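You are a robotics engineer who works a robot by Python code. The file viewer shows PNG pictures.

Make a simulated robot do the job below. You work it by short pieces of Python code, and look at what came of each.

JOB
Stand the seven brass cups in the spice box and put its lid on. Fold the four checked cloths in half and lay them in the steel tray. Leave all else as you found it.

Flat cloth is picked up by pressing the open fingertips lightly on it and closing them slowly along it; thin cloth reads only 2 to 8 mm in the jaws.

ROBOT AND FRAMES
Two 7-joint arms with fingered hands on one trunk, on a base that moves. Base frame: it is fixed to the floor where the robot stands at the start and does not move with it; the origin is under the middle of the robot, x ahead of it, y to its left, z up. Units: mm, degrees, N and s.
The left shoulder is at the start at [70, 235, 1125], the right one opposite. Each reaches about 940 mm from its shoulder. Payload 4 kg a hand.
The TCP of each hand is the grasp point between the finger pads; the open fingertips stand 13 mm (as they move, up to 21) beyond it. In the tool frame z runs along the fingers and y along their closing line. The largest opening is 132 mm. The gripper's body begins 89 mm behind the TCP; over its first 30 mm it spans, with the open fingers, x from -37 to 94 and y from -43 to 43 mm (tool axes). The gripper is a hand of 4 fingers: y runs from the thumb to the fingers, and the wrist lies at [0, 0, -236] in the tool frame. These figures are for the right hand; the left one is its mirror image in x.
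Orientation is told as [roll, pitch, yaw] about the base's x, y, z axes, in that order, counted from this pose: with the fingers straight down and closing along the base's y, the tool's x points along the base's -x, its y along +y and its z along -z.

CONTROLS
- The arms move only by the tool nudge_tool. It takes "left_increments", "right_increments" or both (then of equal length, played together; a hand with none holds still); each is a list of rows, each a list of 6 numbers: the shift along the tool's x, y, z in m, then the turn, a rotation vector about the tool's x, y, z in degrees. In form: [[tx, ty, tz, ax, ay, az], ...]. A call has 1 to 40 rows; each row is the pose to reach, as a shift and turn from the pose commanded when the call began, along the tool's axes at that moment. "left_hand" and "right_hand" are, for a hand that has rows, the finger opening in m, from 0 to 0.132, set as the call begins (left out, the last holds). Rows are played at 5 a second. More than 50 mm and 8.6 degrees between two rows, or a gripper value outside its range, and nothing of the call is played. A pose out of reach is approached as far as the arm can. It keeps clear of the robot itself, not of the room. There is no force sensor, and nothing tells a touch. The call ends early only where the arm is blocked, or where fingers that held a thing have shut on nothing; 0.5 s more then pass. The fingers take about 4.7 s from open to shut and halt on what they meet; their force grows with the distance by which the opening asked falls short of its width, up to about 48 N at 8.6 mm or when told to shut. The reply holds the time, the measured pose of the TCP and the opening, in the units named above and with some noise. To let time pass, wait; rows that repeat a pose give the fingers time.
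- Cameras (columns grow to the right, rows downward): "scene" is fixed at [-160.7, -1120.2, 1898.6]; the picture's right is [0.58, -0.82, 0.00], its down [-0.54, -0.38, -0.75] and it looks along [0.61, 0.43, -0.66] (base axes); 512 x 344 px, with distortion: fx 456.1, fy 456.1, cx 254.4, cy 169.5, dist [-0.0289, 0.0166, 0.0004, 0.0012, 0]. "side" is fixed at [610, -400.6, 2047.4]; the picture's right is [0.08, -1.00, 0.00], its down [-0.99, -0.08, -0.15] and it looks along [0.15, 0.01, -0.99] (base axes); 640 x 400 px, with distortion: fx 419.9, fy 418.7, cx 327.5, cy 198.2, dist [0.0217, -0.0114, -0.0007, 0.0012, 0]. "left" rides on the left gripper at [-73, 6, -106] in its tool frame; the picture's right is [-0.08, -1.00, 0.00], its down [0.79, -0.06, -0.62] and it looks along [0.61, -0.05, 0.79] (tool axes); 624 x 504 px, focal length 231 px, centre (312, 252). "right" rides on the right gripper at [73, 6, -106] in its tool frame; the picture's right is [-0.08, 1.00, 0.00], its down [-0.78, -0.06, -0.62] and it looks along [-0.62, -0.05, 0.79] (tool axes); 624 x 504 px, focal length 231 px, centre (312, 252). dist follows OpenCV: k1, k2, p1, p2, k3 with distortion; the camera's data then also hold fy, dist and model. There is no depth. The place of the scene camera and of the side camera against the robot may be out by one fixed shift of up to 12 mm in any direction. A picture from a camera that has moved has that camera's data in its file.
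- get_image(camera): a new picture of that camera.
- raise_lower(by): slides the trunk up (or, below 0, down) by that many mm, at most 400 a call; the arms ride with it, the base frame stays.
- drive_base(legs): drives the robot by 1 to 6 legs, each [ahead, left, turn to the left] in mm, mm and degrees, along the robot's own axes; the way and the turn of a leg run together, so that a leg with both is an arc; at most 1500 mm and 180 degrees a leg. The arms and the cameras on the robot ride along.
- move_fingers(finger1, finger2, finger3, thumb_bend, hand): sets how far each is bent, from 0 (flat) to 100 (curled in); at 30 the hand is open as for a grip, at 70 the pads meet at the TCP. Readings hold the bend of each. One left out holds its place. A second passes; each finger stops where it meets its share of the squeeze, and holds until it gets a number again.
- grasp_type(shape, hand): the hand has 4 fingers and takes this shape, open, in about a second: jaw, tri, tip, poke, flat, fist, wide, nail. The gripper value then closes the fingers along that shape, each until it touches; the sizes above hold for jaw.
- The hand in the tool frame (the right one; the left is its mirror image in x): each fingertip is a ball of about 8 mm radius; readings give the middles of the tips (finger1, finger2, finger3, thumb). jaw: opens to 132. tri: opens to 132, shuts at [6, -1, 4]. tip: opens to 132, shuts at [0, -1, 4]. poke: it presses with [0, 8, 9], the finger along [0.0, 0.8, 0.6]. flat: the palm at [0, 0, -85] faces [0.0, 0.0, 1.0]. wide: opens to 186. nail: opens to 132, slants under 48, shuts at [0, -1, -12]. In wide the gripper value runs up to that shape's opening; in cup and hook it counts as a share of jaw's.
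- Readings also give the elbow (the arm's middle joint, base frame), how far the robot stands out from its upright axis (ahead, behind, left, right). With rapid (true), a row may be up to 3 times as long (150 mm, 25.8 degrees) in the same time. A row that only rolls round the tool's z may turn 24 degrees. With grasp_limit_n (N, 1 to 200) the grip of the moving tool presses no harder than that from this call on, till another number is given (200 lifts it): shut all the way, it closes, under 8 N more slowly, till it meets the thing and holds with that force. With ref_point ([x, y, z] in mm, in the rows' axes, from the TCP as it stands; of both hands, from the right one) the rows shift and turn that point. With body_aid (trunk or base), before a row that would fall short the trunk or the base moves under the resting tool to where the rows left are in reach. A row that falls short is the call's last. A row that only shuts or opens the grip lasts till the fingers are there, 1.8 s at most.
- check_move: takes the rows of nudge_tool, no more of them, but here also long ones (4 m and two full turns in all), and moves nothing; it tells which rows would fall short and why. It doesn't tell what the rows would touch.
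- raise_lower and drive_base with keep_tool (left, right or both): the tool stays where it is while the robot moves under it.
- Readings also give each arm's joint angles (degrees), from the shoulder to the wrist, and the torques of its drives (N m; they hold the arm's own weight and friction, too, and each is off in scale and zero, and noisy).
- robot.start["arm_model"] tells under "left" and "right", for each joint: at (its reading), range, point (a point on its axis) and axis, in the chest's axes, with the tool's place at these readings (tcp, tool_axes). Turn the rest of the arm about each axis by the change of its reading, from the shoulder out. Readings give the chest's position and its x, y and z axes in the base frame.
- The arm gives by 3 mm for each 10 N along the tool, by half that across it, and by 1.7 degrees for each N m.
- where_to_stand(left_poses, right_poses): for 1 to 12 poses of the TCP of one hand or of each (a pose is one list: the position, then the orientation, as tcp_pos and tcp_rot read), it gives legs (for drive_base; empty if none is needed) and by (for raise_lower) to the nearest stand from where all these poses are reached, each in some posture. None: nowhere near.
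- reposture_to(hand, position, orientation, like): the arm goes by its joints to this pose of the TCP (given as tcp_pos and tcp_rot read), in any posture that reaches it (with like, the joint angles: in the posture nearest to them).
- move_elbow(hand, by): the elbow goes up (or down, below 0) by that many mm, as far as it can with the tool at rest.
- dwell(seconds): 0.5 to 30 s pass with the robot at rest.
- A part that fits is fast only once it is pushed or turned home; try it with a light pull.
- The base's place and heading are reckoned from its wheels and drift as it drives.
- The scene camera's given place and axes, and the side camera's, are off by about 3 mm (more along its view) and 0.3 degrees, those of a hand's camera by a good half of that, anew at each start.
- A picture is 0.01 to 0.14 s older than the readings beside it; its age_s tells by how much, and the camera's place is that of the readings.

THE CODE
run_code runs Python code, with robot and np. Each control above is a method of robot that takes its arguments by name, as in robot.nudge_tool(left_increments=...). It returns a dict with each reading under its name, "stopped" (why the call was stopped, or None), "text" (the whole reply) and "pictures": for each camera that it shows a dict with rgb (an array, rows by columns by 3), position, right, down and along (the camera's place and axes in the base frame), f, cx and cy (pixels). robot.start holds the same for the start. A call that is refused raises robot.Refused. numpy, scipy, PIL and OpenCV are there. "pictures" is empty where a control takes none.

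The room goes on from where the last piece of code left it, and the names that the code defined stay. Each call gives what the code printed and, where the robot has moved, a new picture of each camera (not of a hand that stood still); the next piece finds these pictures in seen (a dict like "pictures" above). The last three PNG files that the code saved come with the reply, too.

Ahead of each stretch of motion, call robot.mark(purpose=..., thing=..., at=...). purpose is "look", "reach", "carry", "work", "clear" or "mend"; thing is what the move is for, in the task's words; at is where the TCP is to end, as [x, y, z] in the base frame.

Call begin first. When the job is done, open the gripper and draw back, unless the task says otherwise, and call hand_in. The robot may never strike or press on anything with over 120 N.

Request:
begin()

```text
The code runs in /workdir/runs/start0.
time_s: 0.0
left_tcp_pos: [558.6, -2.7, 956.1]
left_tcp_rot: [-0.3, 0.1, -0.4]
left_gripper_width: 132.0
left_shape: jaw
left_bend: [30.0, 30.0, 30.0, 30.0]
left_fingertips: [[-23.5, 73.9, 4.9], [0.1, 73.9, 5.1], [23.9, 74.5, 4.0], [-0.3, -76.3, 3.4]]
left_joint angles: [125.3, 2.8, -118.7, 81.4, -68.7, 38.7, -103.4]
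left_joint torques: [18.36, 3.21, 5.82, -3.65, -0.3, -0.13, 0.04]
left_elbow: [363.1, 224.8, 1314.0]
right_tcp_pos: [364.1, -508.5, 946.9]
right_tcp_rot: [0.4, 0.5, -0.2]
right_gripper_width: 132.0
right_shape: jaw
right_bend: [30.0, 30.0, 30.0, 30.0]
right_fingertips: [[23.2, 74.6, 5.6], [0.3, 73.8, 5.0], [-23.4, 74.0, 5.1], [-0.1, -75.7, 4.5]]
right_joint angles: [6.6, 126.8, -12.7, 117.1, -68.0, 30.4, 26.9]
right_joint torques: [6.0, 12.79, 6.04, -3.74, 0.07, 0.05, 0.0]
right_elbow: [76.8, -518.1, 1328.9]
trunk travel left (down, up): [-604.0, 336.0]
robot x, y, heading: [-1.8, -1.1, 0.1]
stands out: [660.0, 290.0, 310.0, 600.0]
chest position: [3.3, -2.0, 1124.4]
chest axes: [[1.0, 0.0, -0.0029], [0.0, 1.0, 0.0018], [0.0029, -0.0018, 1.0]]
at 0 s; pictures: scene, right, left, side
```

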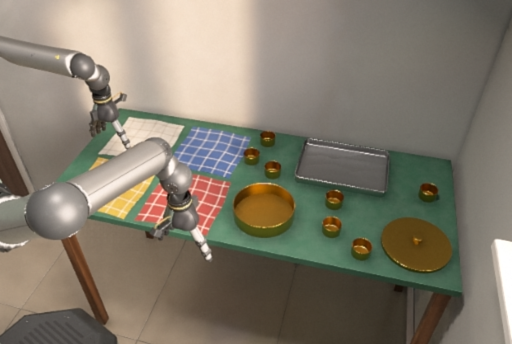

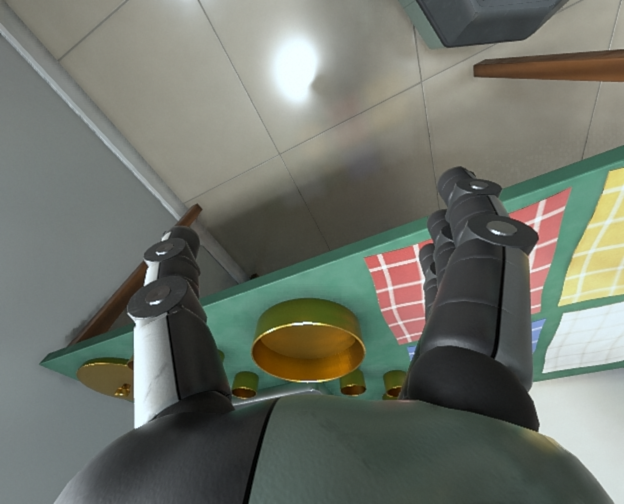

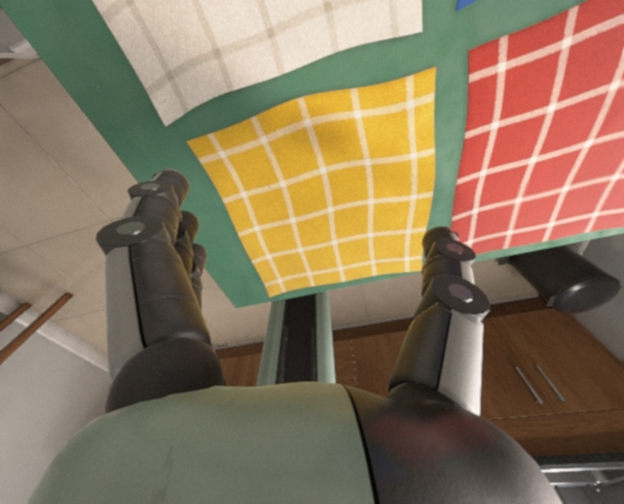

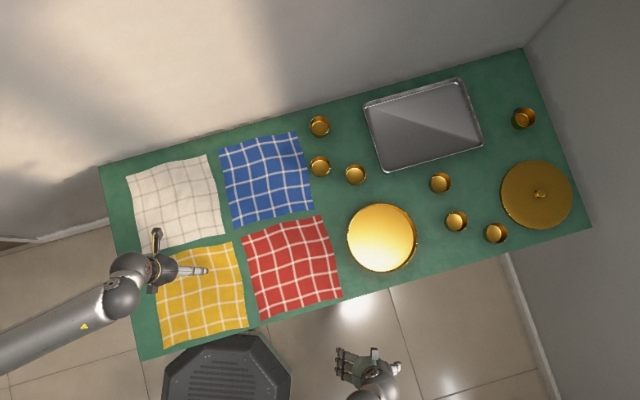

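```python
import numpy as np, cv2, os
from PIL import Image
print(robot.start.keys())
for k,v in robot.start['pictures'].items():
    print(k,{a:(b if a!='rgb' else b.shape) for a,b in v.items()})
print(robot.start['arm_model'])
print(robot.start['text'])
P=robot.start['pictures']
def up(img,name,s=2,box=None):
    im=Image.fromarray(np.asarray(img).astype(np.uint8))
    if box: im=im.crop(box)
    im=im.resize((int(im.width*s),int(im.height*s)),Image.LANCZOS); im.save(name)
up(P['side']['rgb'],'side.png',3,(80,30,620,390))
up(P['scene']['rgb'],'scene.png',3.5,(40,90,490,320))
print(os.getcwd(),os.listdir('.'))
```

```text
dict_keys(['stopped', 'text', 'time_s', 'left_tcp_pos', 'left_tcp_rot', 'left_gripper_width', 'left_shape', 'left_bend', 'left_fingertips', 'left_joint angles', 'left_joint torques', 'left_elbow', 'right_tcp_pos', 'right_tcp_rot', 'right_gripper_width', 'right_shape', 'right_bend', 'right_fingertips', 'right_joint angles', 'right_joint torques', 'right_elbow', 'trunk travel left (down, up)', 'robot x, y, heading', 'stands out', 'chest position', 'chest axes', 'pictures', 'arm_model'])
scene {'position': array([ -160.7, -1120.2,  1898.6]), 'right': array([ 0.579 , -0.8153,  0.    ]), 'down': array([-0.5387, -0.3825, -0.7507]), 'along': array([ 0.6121,  0.4346, -0.6607]), 'f': 456.1, 'cx': 254.4, 'cy': 169.5, 'fy': 456.1, 'dist': array([-0.0289,  0.0166,  0.0004,  0.0012,  0.    ]), 'model': 'radial', 'age_s': 0.106, 'rgb': (344, 512, 3)}
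right {'position': array([ 291.8, -502.3, 1054. ]), 'right': array([0.082 , 0.9966, 0.0074]), 'down': array([ 0.7898, -0.0696,  0.6095]), 'along': array([ 0.6079, -0.0441, -0.7928]), 'f': 230.6, 'cx': 312.0, 'cy': 252.0, 'age_s': 0.096, 'rgb': (504, 624, 3)}
left {'position': array([ 631.8,    2.8, 1062.1]), 'right': array([ 0.0691, -0.9976,  0.003 ]), 'down': array([-0.784 , -0.0525,  0.6185]), 'along': array([-0.6168, -0.0451, -0.7858]), 'f': 230.6, 'cx': 312.0, 'cy': 252.0, 'age_s': 0.098, 'rgb': (504, 624, 3)}
side {'position': array([ 610. , -400.6, 2047.4]), 'right': array([ 0.0771, -0.997 ,  0.    ]), 'down': array([-0.9861, -0.0762, -0.1478]), 'along': array([ 0.1473,  0.0114, -0.989 ]), 'f': 419.9, 'cx': 327.5, 'cy': 198.2, 'fy': 418.7, 'dist': array([ 0.0217, -0.0114, -0.0007,  0.0012,  0.    ]), 'model': 'radial', 'age_s': 0.099, 'rgb': (400, 640, 3)}
{'left': {'at': [125.31, 2.8, -118.7, 81.43, -68.73, 38.71, -103.37], 'range': [[-66.0, 170.0], [-23.0, 147.0], [-147.0, 147.0], [2.0, 144.0], [-84.0, 84.0], [-115.0, 115.0], [-172.0, 172.0]], 'point': [[66.7, 164.3, 0.2], [66.7, 237.6, 0.0], [151.4, 242.8, 60.4], [359.1, 227.4, 189.9], [503.7, -7.8, 132.8], [551.8, 2.7, 71.7], [552.0, 2.2, 16.7]], 'axis': [[0.0, -1.0, 0.0018], [-0.5803, 0.0015, 0.8144], [-0.8134, -0.0498, -0.5796], [0.49, 0.4783, -0.7288], [-0.7576, -0.1799, -0.6274], [-0.224, 0.9745, -0.0089], [-0.0045, 0.0081, 1.0]], 'slides': [False, False, False, False, False, False, False], 'tcp': [552.8, 0.8, -164.7], 'tool_axes': [[-1.0, 0.0074, -0.0046], [0.0075, 0.9999, -0.008], [0.0045, -0.0081, -1.0]]}, 'right': {'at': [6.58, 126.75, -12.68, 117.12, -67.96, 30.41, 26.9], 'range': [[-66.0, 170.0], [-23.0, 147.0], [-147.0, 147.0], [2.0, 144.0], [-84.0, 84.0], [-115.0, 115.0], [-172.0, 172.0]], 'point':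 [[66.7, -160.2, 0.8], [66.7, -233.5, 0.9], [59.3, -316.8, 63.0], [73.3, -515.5, 205.9], [341.2, -470.4, 130.8], [358.9, -505.6, 62.9], [358.8, -505.5, 7.9]], 'axis': [[0.0, -1.0, 0.0018], [-0.9931, -0.0002, -0.1176], [-0.0704, -0.8001, 0.5957], [0.1261, 0.5852, 0.801], [0.3884, -0.7721, 0.503], [0.8934, 0.4492, -0.0004], [-0.002, 0.0031, -1.0]], 'slides': [False, False, False, False, False, False, False], 'tcp': [358.5, -504.9, -173.4], 'tool_axes': [[-1.0, 0.0036, 0.002], [0.0036, 1.0, 0.0031], [-0.002, 0.0031, -1.0]]}}
time_s: 0.0
left_tcp_pos: [558.6, -2.7, 956.1]
left_tcp_rot: [-0.3, 0.1, -0.4]
left_gripper_width: 132.0
left_shape: jaw
left_bend: [30.0, 30.0, 30.0, 30.0]
left_fingertips: [[-23.5, 73.9, 4.9], [0.1, 73.9, 5.1], [23.9, 74.5, 4.0], [-0.3, -76.3, 3.4]]
left_joint angles: [125.3, 2.8, -118.7, 81.4, -68.7, 38.7, -103.4]
left_joint torques: [18.36, 3.21, 5.82, -3.65, -0.3, -0.13, 0.04]
left_elbow: [363.1, 224.8, 1314.0]
right_tcp_pos: [364.1, -508.5, 946.9]
right_tcp_rot: [0.4, 0.5, -0.2]
right_gripper_width: 132.0
right_shape: jaw
right_bend: [30.0, 30.0, 30.0, 30.0]
right_fingertips: [[23.2, 74.6, 5.6], [0.3, 73.8, 5.0], [-23.4, 74.0, 5.1], [-0.1, -75.7, 4.5]]
right_joint angles: [6.6, 126.8, -12.7, 117.1, -68.0, 30.4, 26.9]
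right_joint torques: [6.0, 12.79, 6.04, -3.74, 0.07, 0.05, 0.0]
right_elbow: [76.8, -518.1, 1328.9]
trunk travel left (down, up): [-604.0, 336.0]
robot x, y, heading: [-1.8, -1.1, 0.1]
stands out: [660.0, 290.0, 310.0, 600.0]
chest position: [3.3, -2.0, 1124.4]
chest axes: [[1.0, 0.0, -0.0029], [0.0, 1.0, 0.0018], [0.0029, -0.0018, 1.0]]
/workdir/runs/start0 ['now.json', '.link', '.new', '.mark', 'scene.png', '.shown', 'printed.txt', 'pics', 'side.png']
at 0 s; pictures: side.png, scene.png
```

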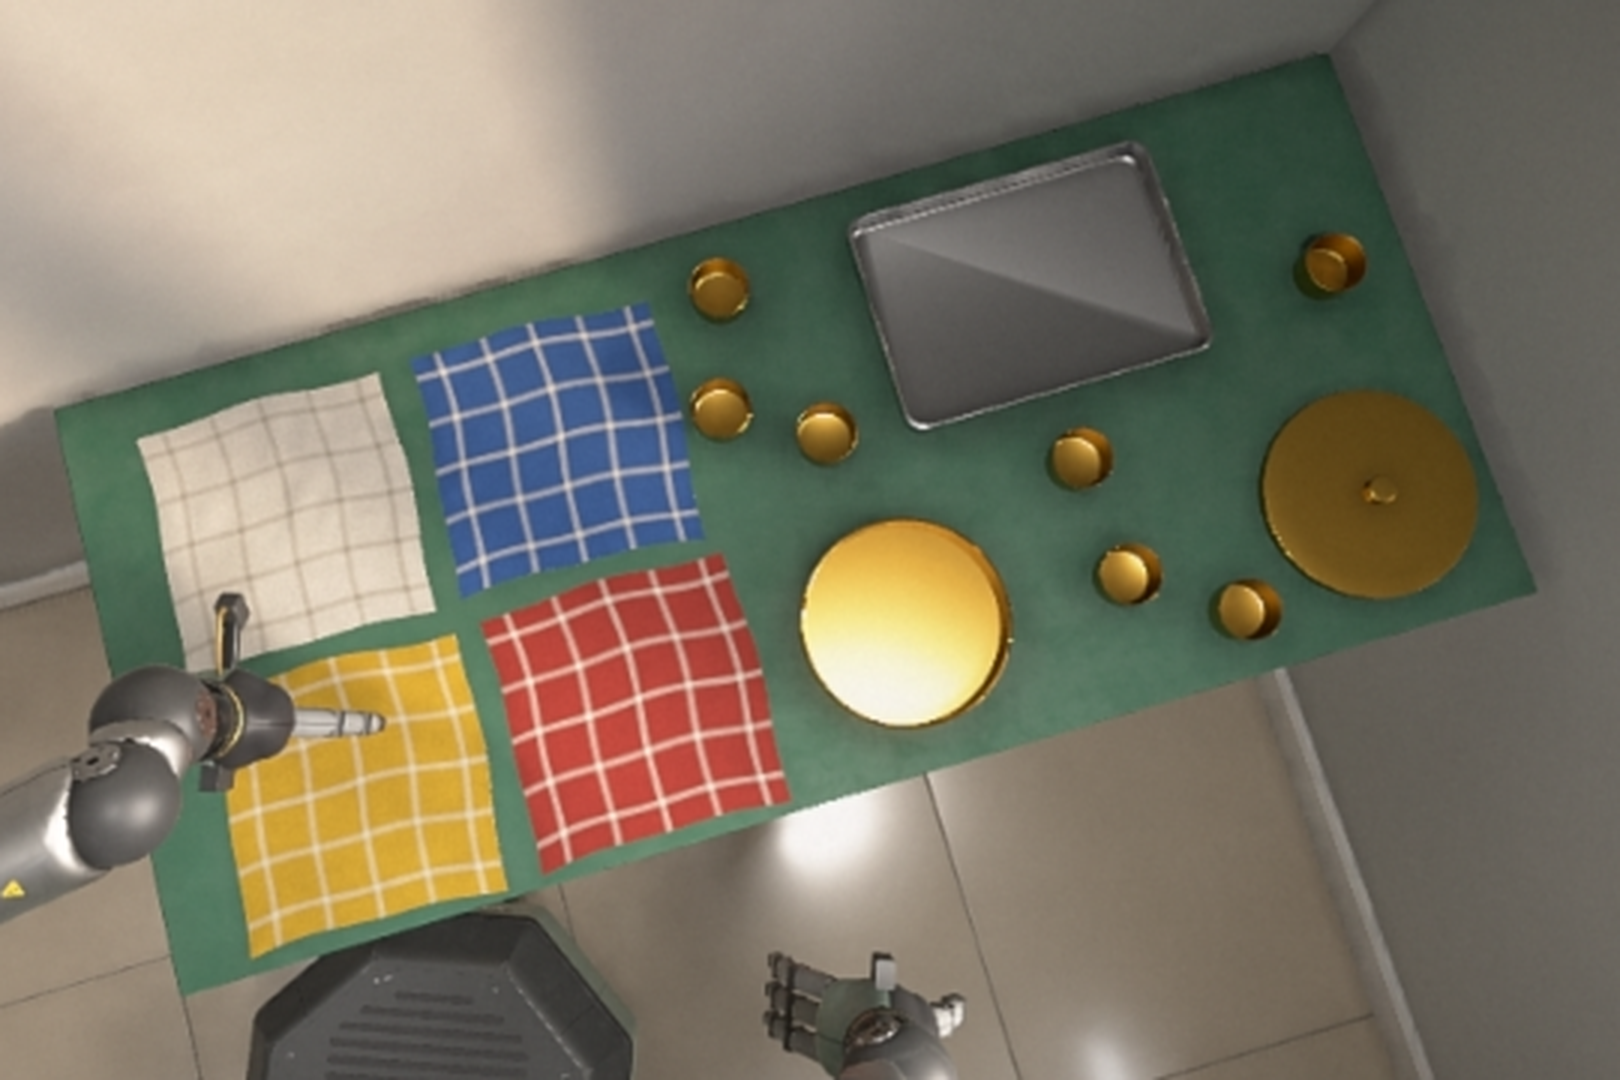

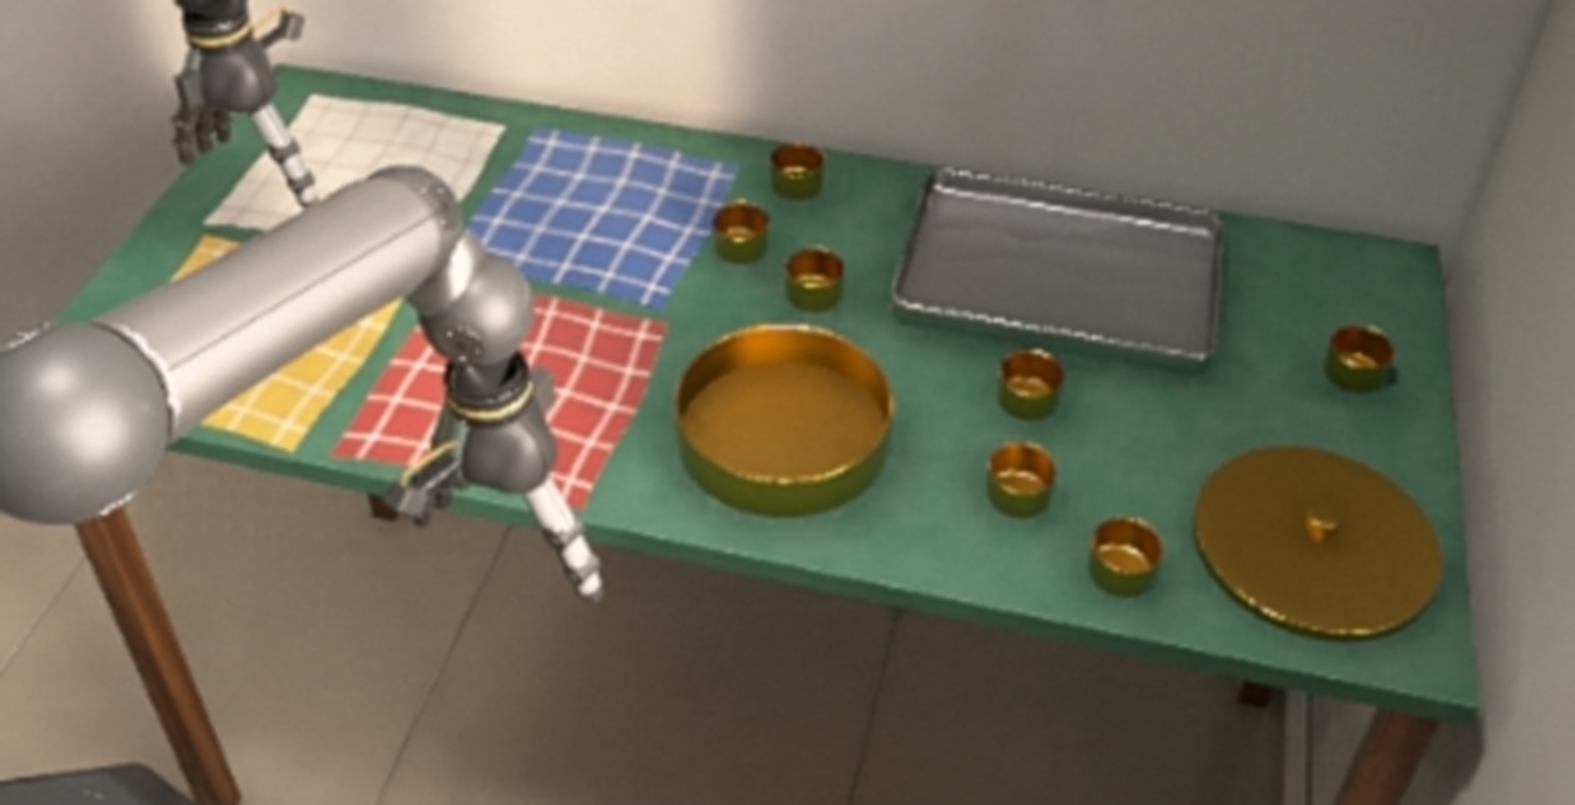

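```python
def Kof(c):
    return np.array([[c['f'],0,c['cx']],[0,c.get('fy',c['f']),c['cy']],[0,0,1.]])
def Dof(c): return np.array(c.get('dist',np.zeros(5)),float)
def Rof(c):
    R=np.array([c['right'],c['down'],c['along']],float)
    U,S,Vt=np.linalg.svd(R); return U@Vt
def ray(c,uv):
    p=cv2.undistortPoints(np.array(uv,float).reshape(1,1,2),Kof(c),Dof(c)).ravel()
    d=Rof(c).T@np.array([p[0],p[1],1.]); return np.array(c['position'],float),d/np.linalg.norm(d)
def onz(c,uv,z):
    o,d=ray(c,uv); return o+d*(z-o[2])/d[2]
def proj(c,X):
    X=np.atleast_2d(np.array(X,float)); Xc=(X-c['position'])@Rof(c).T
    p,_=cv2.projectPoints(Xc.reshape(-1,1,3),np.zeros(3),np.zeros(3),Kof(c),Dof(c)); return p.reshape(-1,2)
def tri(obs):
    A=np.zeros((3,3));b=np.zeros(3);rs=[]
    for c,uv in obs:
        o,d=ray(c,uv);M=np.eye(3)-np.outer(d,d);A+=M;b+=M@o;rs.append((o,M))
    X=np.linalg.solve(A,b); return X,[round(float(np.linalg.norm(M@(X-o))),1) for o,M in rs]
np.set_printoptions(precision=1,suppress=True,linewidth=150)
S=P['side'];C=P['scene'];L0=P['left'];R0=P['right']
sd=lambda x,y:((x+.5)/3+80-.5,(y+.5)/3+30-.5)
sc=lambda x,y:((x+.5)/3.5+40-.5,(y+.5)/3.5+90-.5)
pairs={'tab FR':((1330,54),(1439,245)),'tab NR':((1536,590),(1477,707)),'tab FL':((55,409),(279,64)),
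'white FL':((138,439),(310,96)),'white FR':((379,373),(505,127)),'blue FL':((414,359),(533,129)),'blue FR':((648,305),(738,164)),'blue NR':((704,540),(665,306)),
'red FR':((723,555),(668,323)),'red NR':((790,803),(585,508)),'red NL':((543,873),(333,458)),'yel NR':((507,890),(297,450)),'knob':((1381,489),(1321,522))}
for k,(a,b) in pairs.items():
    print(k,*tri([(S,sd(*a)),(C,sc(*b))]))
print('yel FR',*tri([(S,sd(456,635)),(L0,(436,68))]))
print('red FL',*tri([(S,sd(483,622)),(L0,(470,50))]))
print('white NR',*tri([(S,sd(436,611)),(L0,(423,32))]))
print('yel NL',*tri([(S,sd(251,958)),(L0,(270,297))]))
print('red NR',*tri([(S,sd(790,803)),(R0,(364,257))]))
print('red NL',*tri([(S,sd(543,873)),(R0,(571,188))]))
print('red NL',*tri([(L0,(452,257)),(R0,(571,188))]))
```

```text
tab FR [1323.4 -964.2  801.8] [2.8, 2.8]
tab NR [  772.4 -1171.5   797.2] [0.7, 0.7]
tab FL [841.4 308.6 805.3] [2.9, 2.9]
white FL [816.  222.7 806. ] [1.0, 1.0]
white FR [903.4  -9.7 805.6] [2.1, 2.1]
blue FL [918.9 -42.2 807.3] [0.0, 0.0]
blue FR [ 995.2 -276.3  811.2] [3.6, 3.6]
blue NR [ 759.9 -353.4  810.9] [4.5, 4.5]
red FR [ 745.1 -371.5  808.7] [2.2, 2.2]
red NR [ 511.7 -455.8  805.7] [3.7, 3.7]
red NL [ 426.9 -223.9  800.1] [2.5, 2.5]
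yel NR [ 410.5 -193.1  806.2] [3.7, 3.7]
knob [  855.2 -1003.3   830.4] [0.0, 0.0]
yel FR [ 643.4 -111.6  791.2] [1.9, 1.9]
red FL [ 658.  -136.9  790.6] [2.2, 2.2]
white NR [665.6 -89.9 793.4] [1.7, 1.7]
yel NL [325.8  49.1 800. ] [3.4, 3.4]
red NR [ 506.8 -448.2  796.1] [5.6, 5.6]
red NL [ 421.4 -219.8  804.5] [5.2, 5.2]
red NL [ 424.5 -216.1  800.4] [6.5, 6.5]
at 0 s; pictures: none, as the robot has not moved
```

```python
ZT=803
for k,uv in {'FL':(55,409),'FR':(1330,54),'NR':(1536,590),'NL':(186,994)}.items(): print(k,onz(S,sd(*uv),ZT))
a=onz(S,sd(186,994),ZT);b=onz(S,sd(1536,590),ZT);print(np.degrees(np.arctan2(*(a-b)[1::-1]))-90,np.linalg.norm(a-b))
def ortho(c,z,cen,w,h,s=1.,ang=0,name=None,grid=50,img=None):
    # picture up = table-forward (ang), picture right = -left
    f=np.array([np.cos(np.radians(ang)),np.sin(np.radians(ang))]);l=np.array([-f[1],f[0]])
    W,H=int(w*s),int(h*s)
    u,v=np.meshgrid((np.arange(W)-W/2)/s,(np.arange(H)-H/2)/s)
    XY=np.array(cen)[None,None,:2]-u[...,None]*l-v[...,None]*f
    X=np.concatenate([XY,np.full((H,W,1),z)],2).reshape(-1,3)
    Xc=(X-c['position'])@Rof(c).T
    x=Xc[:,0]/Xc[:,2];y=Xc[:,1]/Xc[:,2];k1,k2,p1,p2,k3=Dof(c);r2=x*x+y*y
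    g=1+k1*r2+k2*r2**2;xd=x*g+2*p1*x*y+p2*(r2+2*x*x);yd=y*g+p1*(r2+2*y*y)+2*p2*x*y
    mx=(c['f']*xd+c['cx']);my=(c.get('fy',c['f'])*yd+c['cy']);mx[Xc[:,2]<=0]=-1e4
    o=cv2.remap(np.asarray(c['rgb'] if img is None else img).astype(np.uint8),mx.reshape(H,W).astype(np.float32),my.reshape(H,W).astype(np.float32),cv2.INTER_CUBIC)
    if name: Image.fromarray(o).save(name)
    return o
o=ortho(S,ZT,(830,-430),1500,700,1.1,20.5,'o_side.png')
o=ortho(C,ZT,(830,-430),1500,700,1.1,20.5,'o_scene.png')
```

```text
FL [839.9 312.3 803. ]
FR [1320.4 -961.   803. ]
NR [  771.2 -1167.2   803. ]
NL [290.6 100.8 803. ]
20.759422324997487 1356.055260245351
at 0 s; pictures: o_side.png, o_scene.png
```

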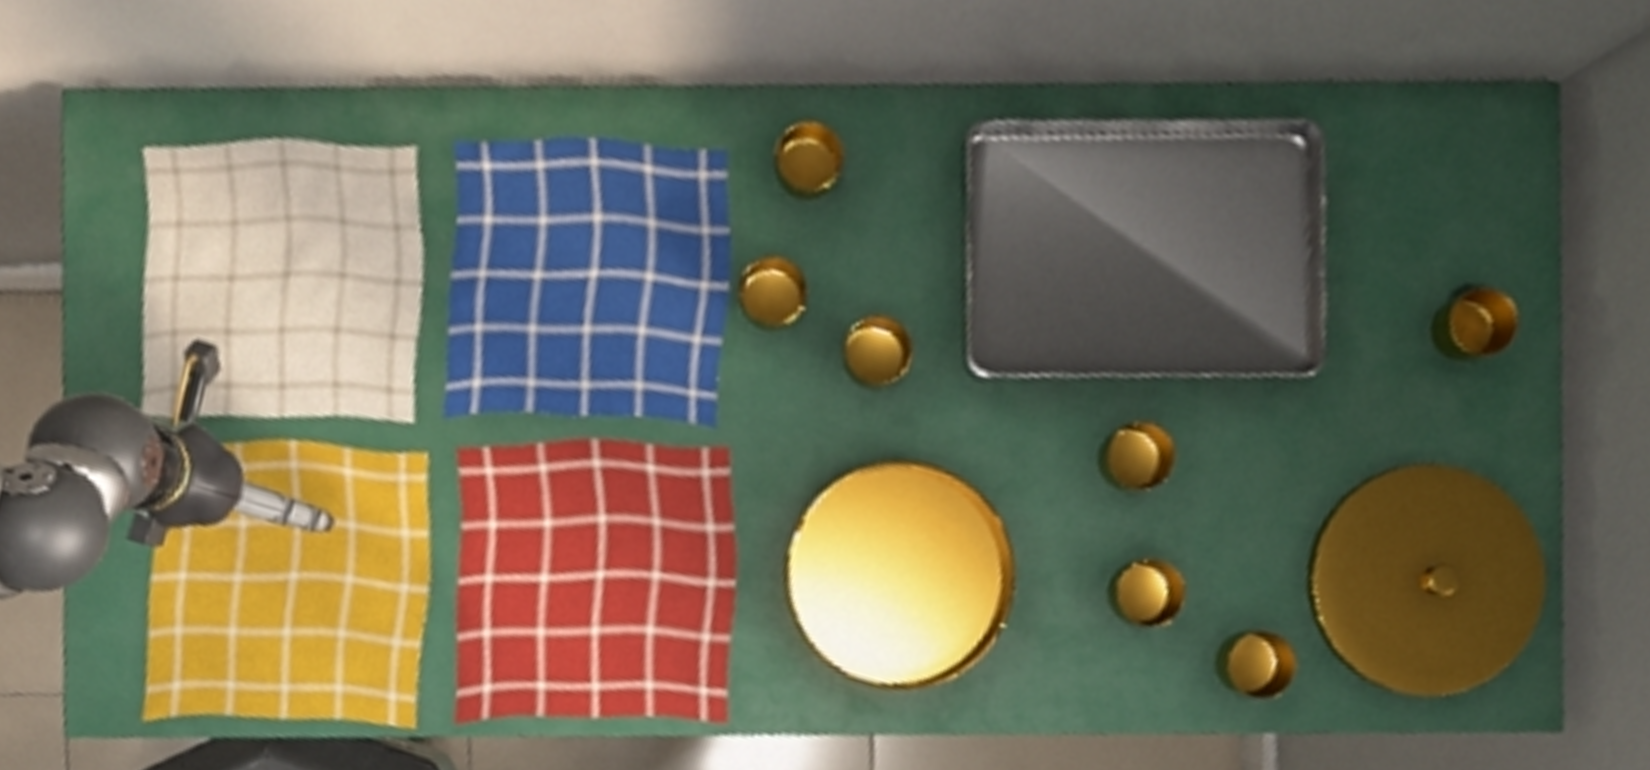

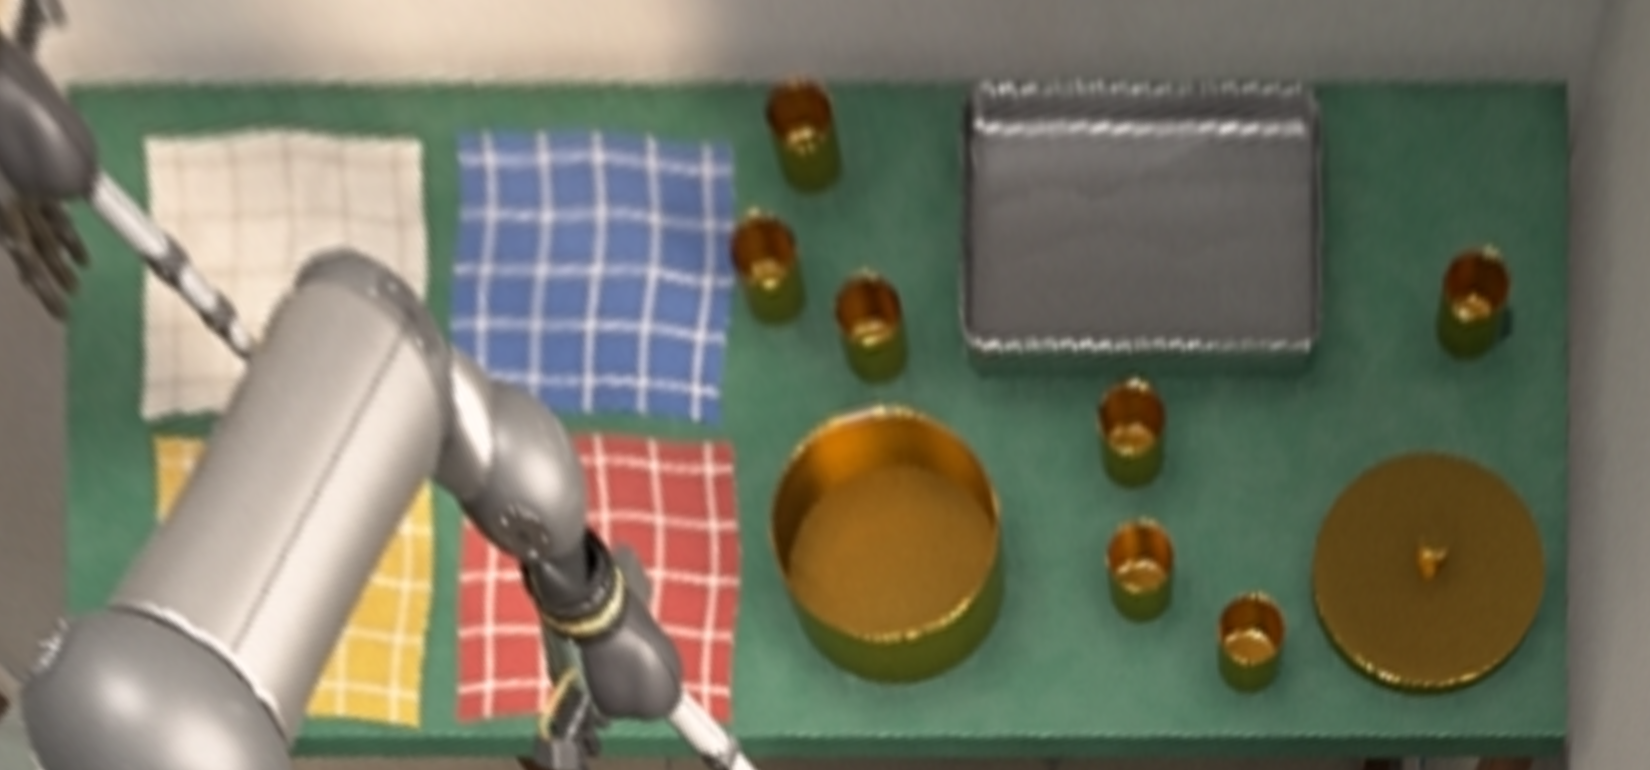

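```python
def avg(cam,n=6):
    ims=[robot.get_image(camera=cam)['pictures'][cam] for _ in range(n)]
    c=dict(ims[-1]); c['rgb']=np.mean([np.asarray(i['rgb'],float) for i in ims],0).round().astype(np.uint8); return c
S=avg('side');C=avg('scene');R0=avg('right',4);L0=avg('left',4)
up(C['rgb'],'a.png',6,(220,120,470,290))
up(R0['rgb'],'b.png',4,(50,240,430,420))
up(L0['rgb'],'c.png',2.4)
```

```text
at 0 s; pictures: a.png, b.png, c.png
```

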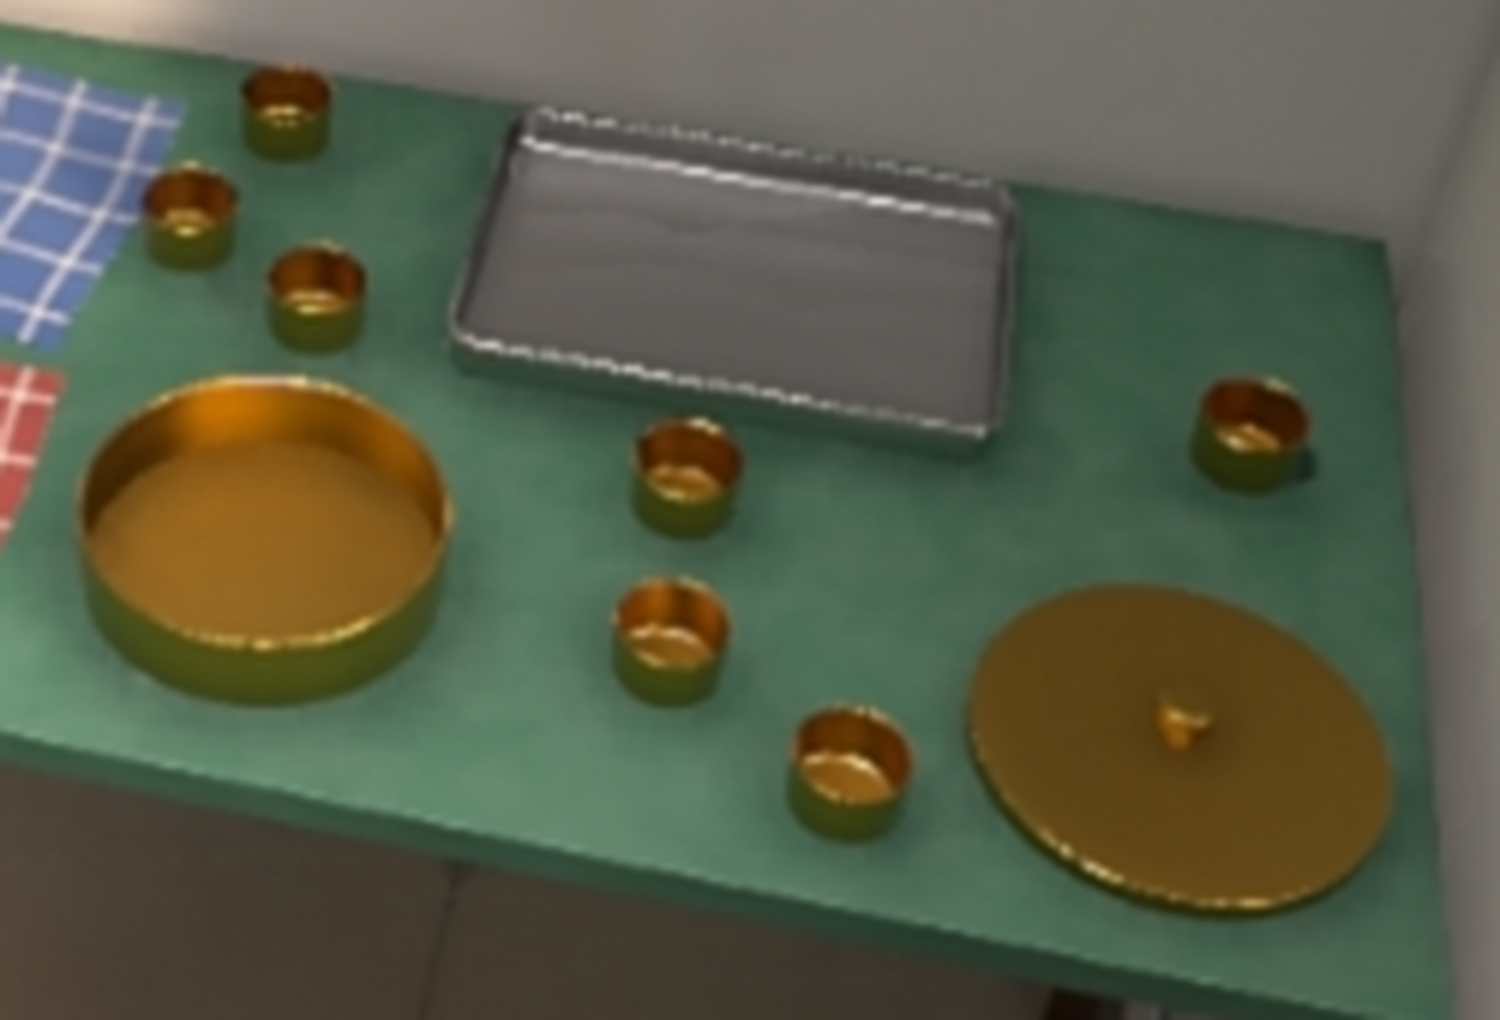

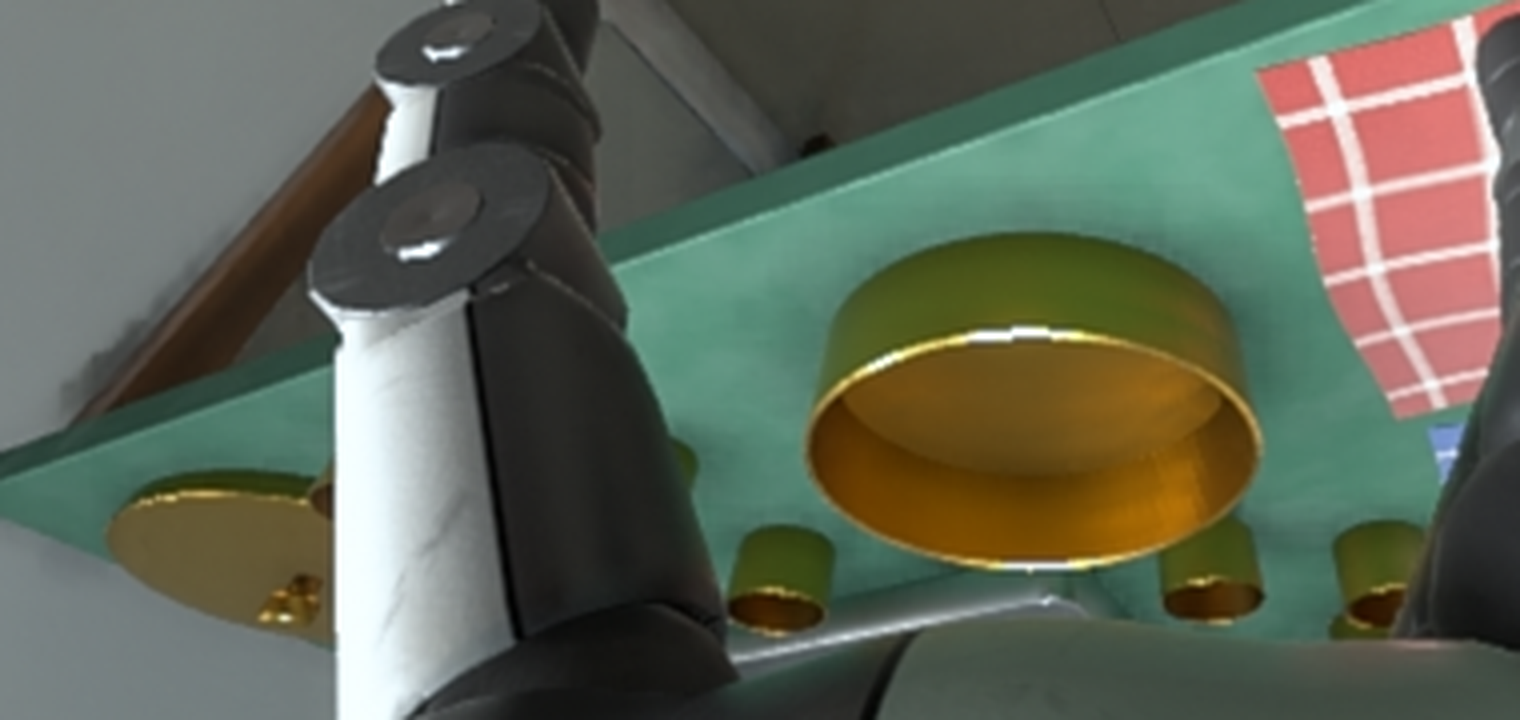

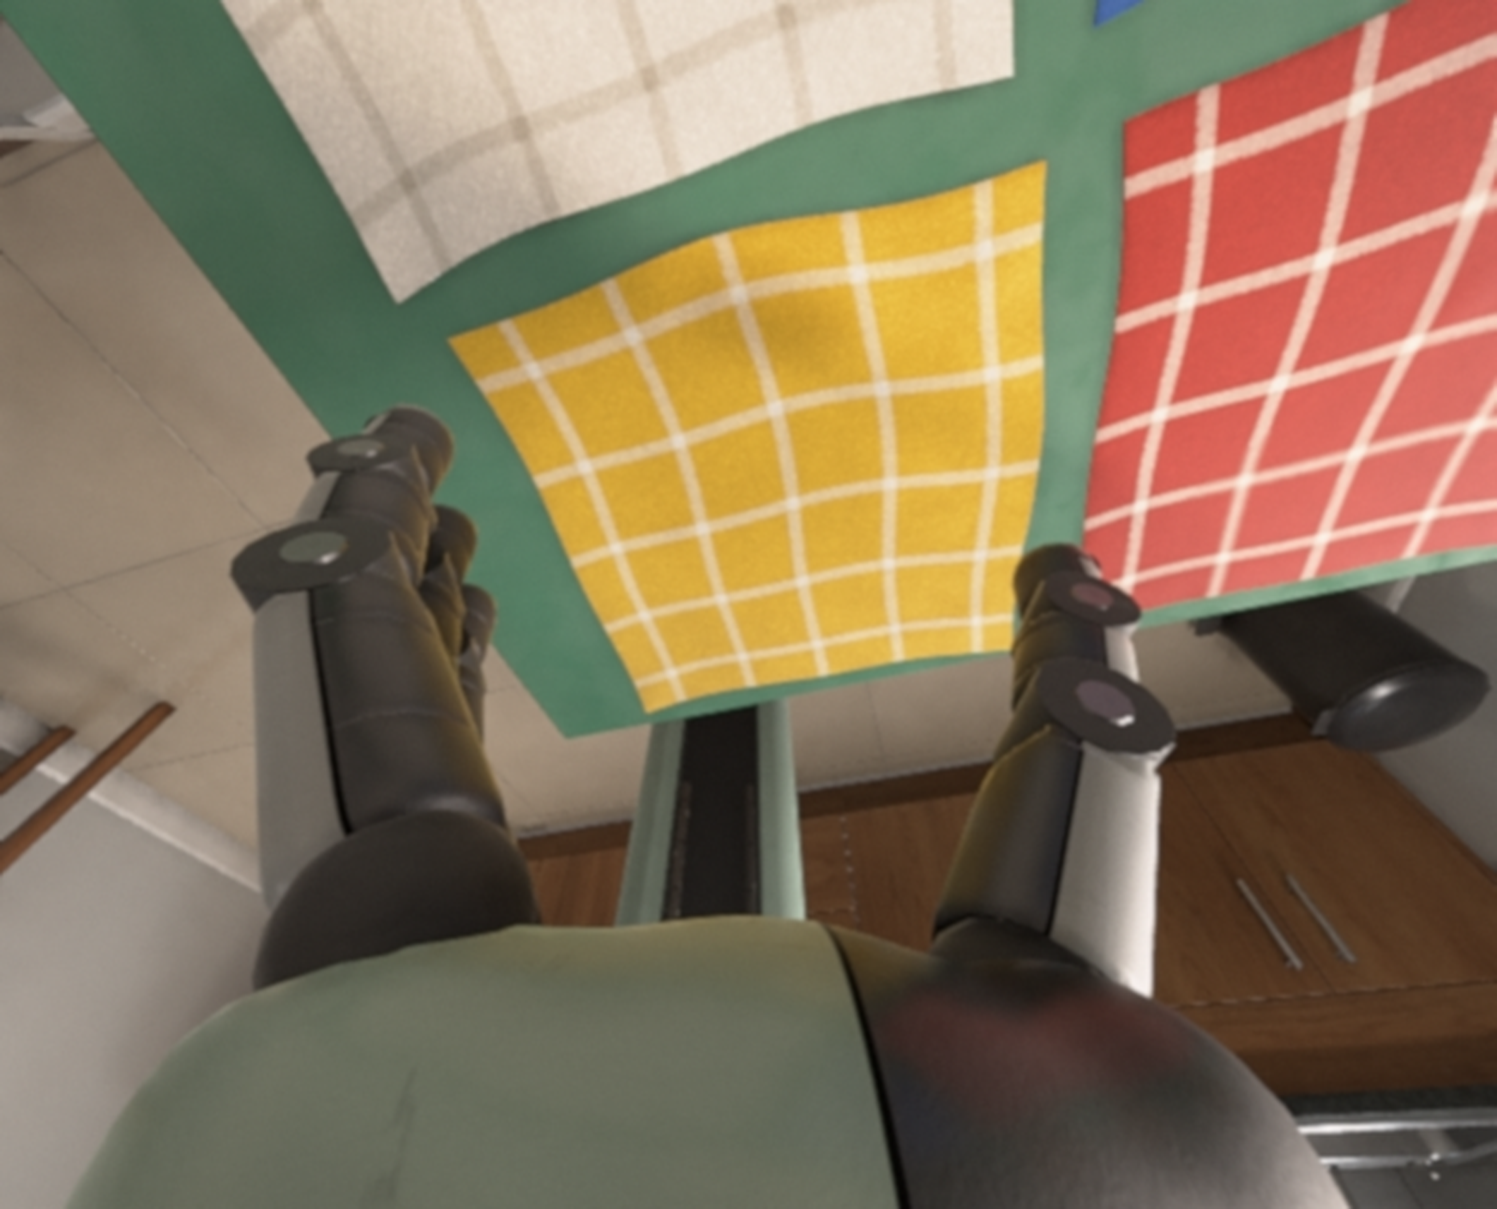

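```python
from scipy.spatial.transform import Rotation as Rot, Slerp
from scipy.optimize import least_squares
ANG=20.7;O=np.array([830,-430,0.])
RT=Rot.from_euler('z',ANG,degrees=True).as_matrix()
toT=lambda p:(np.array(p,float)-O)@RT
toB=lambda p:np.array(p,float)@RT.T+O
print('robot',toT([0,0,0]))
c24=lambda x,y:(x/2.4,y/2.4)
print('bin foot',toT(onz(L0,c24(1200,625),0)),toT(onz(L0,c24(1230,615),0)))
print('cabinet foot',toT(onz(L0,c24(800,790),0)),toT(onz(L0,c24(1290,715),0)),toT(onz(L0,c24(530,840),0)))
def onY(c,uv,Y):
    o,d=ray(c,uv);o=toT(o);d=d@RT;return o+d*(Y-o[1])/d[1]
print('wall skirting',toT(onz(S,(508,255),0)),toT(onz(S,(552,390),0)),toT(onz(S,(515,253),80)))
for uv in [(493,240),(511,243),(503,340)]:
    print('white',[onY(C,uv,Y) for Y in (-700,-650,-600)])
print('base',[toT(onz(S,uv,300)) for uv in [(165,372),(205,343),(255,335),(290,378),(230,399)]],[onz(S,uv,300) for uv in [(165,372),(205,343),(255,335),(290,378),(230,399)]])
print('legs',toT(onz(C,(105,320),0)),toT(onz(R0,(476,68),0)),toT(onz(R0,(198,207),0)))
AM=robot.start['arm_model']
def fk(hand,q,allp=False):
    m=AM[hand];R=np.eye(3);t=np.zeros(3);pts=[]
    for i in range(7):
        a=np.array(m['axis'][i]);a=a/np.linalg.norm(a);p=np.array(m['point'][i])
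        pts.append(R@p+t)
        Ri=Rot.from_rotvec(a*np.radians(q[i]-m['at'][i])).as_matrix()
        t=t+R@(p-Ri@p);R=R@Ri
    pos=R@np.array(m['tcp'])+t;Rt=R@np.array(m['tool_axes']).T
    return (pos,Rt,np.array(pts)) if allp else (pos,Rt)
R00=np.diag([-1.,1,-1])
def rpy2R(r): return Rot.from_euler('xyz',r,degrees=True).as_matrix()@R00
def R2rpy(R): return Rot.from_matrix(R@R00.T).as_euler('xyz',degrees=True)
for h in AM:
    q=np.array(AM[h]['at']);q[:]=0
    print(h,fk(h,q,True))
up(C['rgb'],'a.png',3)
```

```text
robot [-624.4  695.6    0. ]
bin foot [-1226.3  -357.9     0. ] [-1212.   -423.1     0. ]
cabinet foot [-1631.8   775.2     0. ] [-1681.5  -676.5     0. ] [-1650.9  1794.9     0. ]
wall skirting [-411.2 -735.6    0. ] [-1044.7  -716.1     0. ] [-403.  -736.7   80. ]
white [array([-278. , -700. ,  985.7]), array([-388.3, -650. , 1098.5]), array([-498.7, -600. , 1211.4])]
white [array([-364.4, -700. , 1075.1]), array([-464.1, -650. , 1176.9]), array([-563.7, -600. , 1278.7])]
white [array([-545. , -700. ,  953.5]), array([-622.3, -650. , 1070.3]), array([-699.7, -600. , 1187.1])]
base [array([-432.7,  843.3,  300. ]), array([-370.3,  666. ,  300. ]), array([-396.7,  466.8,  300. ]), array([-593.5,  376. ,  300. ]), array([-602.6,  622.1,  300. ])] [array([127.1, 205.9, 300. ]), array([248.2,  62.1, 300. ]), array([ 293.9, -133.5,  300. ]), array([ 141.9, -288.1,  300. ]), array([ 46.5, -61.1, 300. ])]
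legs [-272.4  651.3    0. ] [-290.5  669.5    0. ] [-296.9 -609.1    0. ]
left (array([  69.6,  235.9, -942.3]), array([[-0.,  1.,  0.],
       [ 1., -0., -0.],
       [-0.,  0., -1.]]), array([[  66.7,  164.3,    0.2],
       [  66.6,  237.6,    0.1],
       [  67. ,  237.4, -104.1],
       [  99.1,  236.9, -347.2],
       [  68.5,  236.4, -627.5],
       [  68.7,  236.3, -705.9],
       [  69. ,  236.2, -760.9]]))
right (array([  69.5, -235.4, -941.3]), array([[-0.,  1.,  0.],
       [ 1.,  0., -0.],
       [-0.,  0., -1.]]), array([[  66.7, -160.2,    0.8],
       [  66.7, -233.5,    0.9],
       [  66.9, -233.8, -103.3],
       [  99.1, -234.2, -346.3],
       [  68.5, -234.7, -626.5],
       [  68.9, -234.9, -705. ],
       [  68.9, -235. , -760. ]]))
at 0 s; pictures: a.png
```

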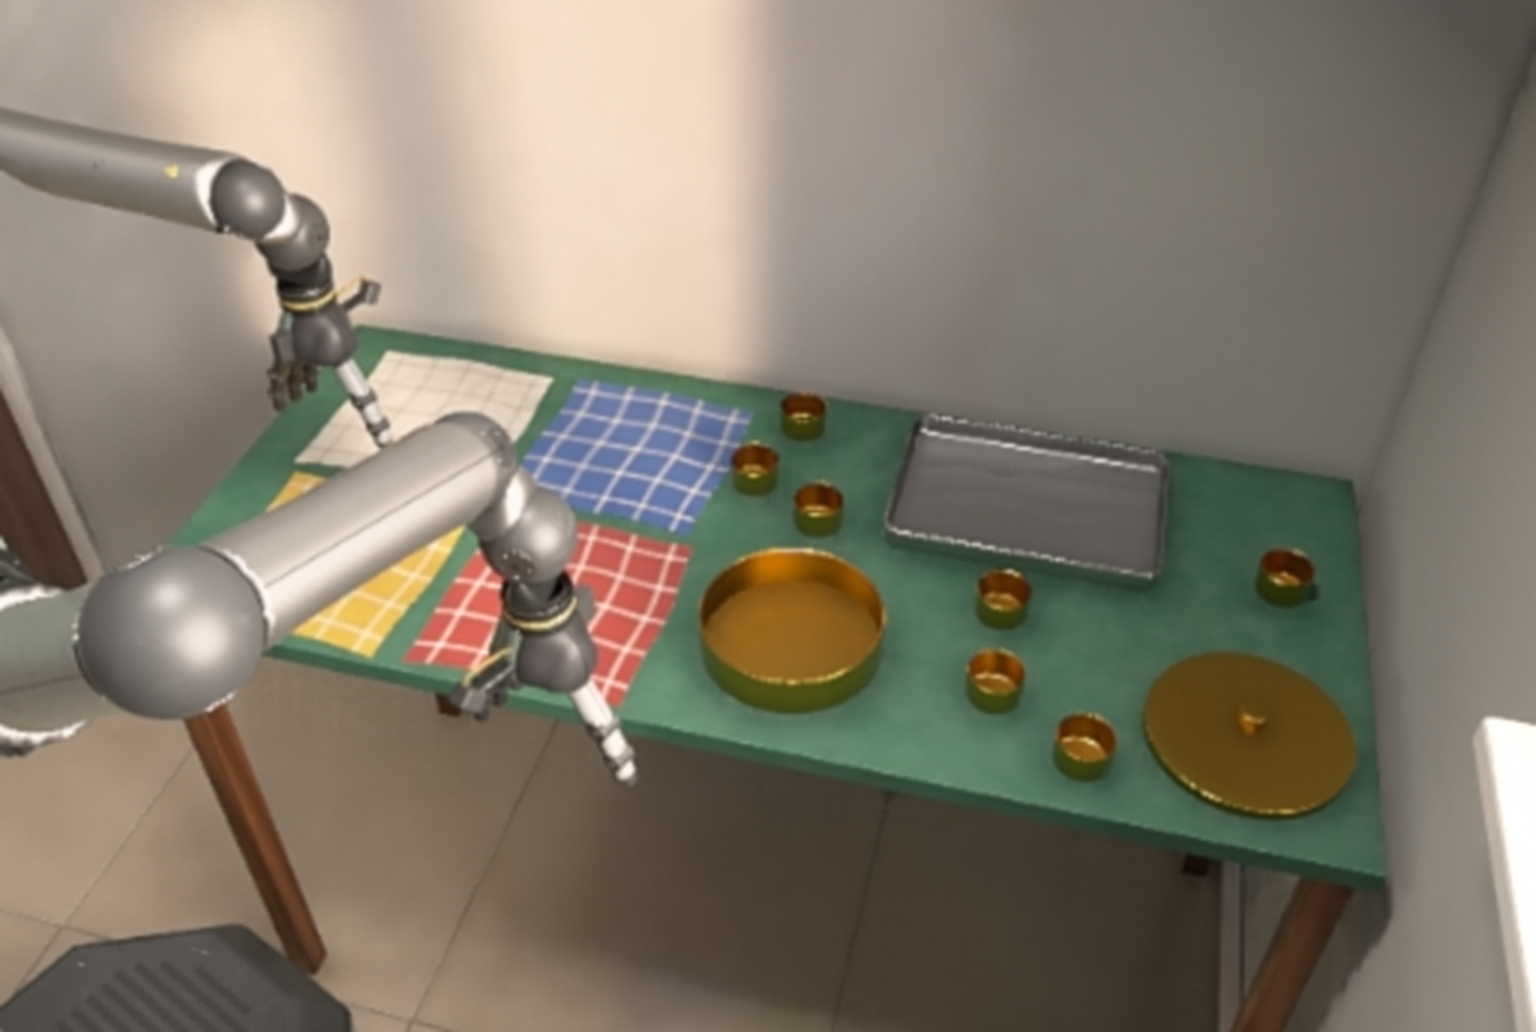

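```python
for z in (200,250,300,350):
    print(z,[onz(C,np.array(uv)/3,z)[:2] for uv in [(0,1000),(75,942),(235,925),(350,1015)]],[onz(S,uv,z)[:2] for uv in [(162,398),(165,372),(185,350),(262,337),(290,372),(290,398)]])
# refine fixed cameras against the hand cameras with cloth points
yl=lambda x,y:((x+.5)/2.4-.5,(y+.5)/2.4-.5)
up(S['rgb'],'a.png',7,(140,200,360,360))
up(S['rgb'],'b.png',5,(295,60,600,290))
```

```text
200 [array([  2.8, 255.9]), array([114.1, 250.3]), array([262.4,  90. ]), array([ 264.5, -144.3])] [array([ -2.9, 238.9]), array([ 99.5, 240.6]), array([193.1, 168.9]), array([ 269.9, -148.6]), array([ 138.8, -279.5]), array([  37. , -288.7])]
250 [array([ -2. , 215.4]), array([106.1, 209.9]), array([249.9,  54.4]), array([ 252. , -173.1])] [array([ 13.7, 221.6]), array([113.3, 223.2]), array([204.4, 153.5]), array([ 279.1, -155.5]), array([ 151.5, -282.8]), array([  52.5, -291.8])]
300 [array([ -6.8, 174.9]), array([ 98. , 169.6]), array([237.5,  18.7]), array([ 239.5, -201.8])] [array([ 30.3, 204.3]), array([127.1, 205.9]), array([215.7, 138.1]), array([ 288.4, -162.3]), array([ 164.3, -286.1]), array([  68. , -294.8])]
350 [array([-11.6, 134.4]), array([ 89.9, 129.2]), array([225. , -16.9]), array([ 227. , -230.5])] [array([ 46.9, 187. ]), array([140.9, 188.5]), array([226.9, 122.7]), array([ 297.6, -169.1]), array([ 177. , -289.3]), array([  83.5, -297.8])]
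at 0 s; pictures: a.png, b.png
```

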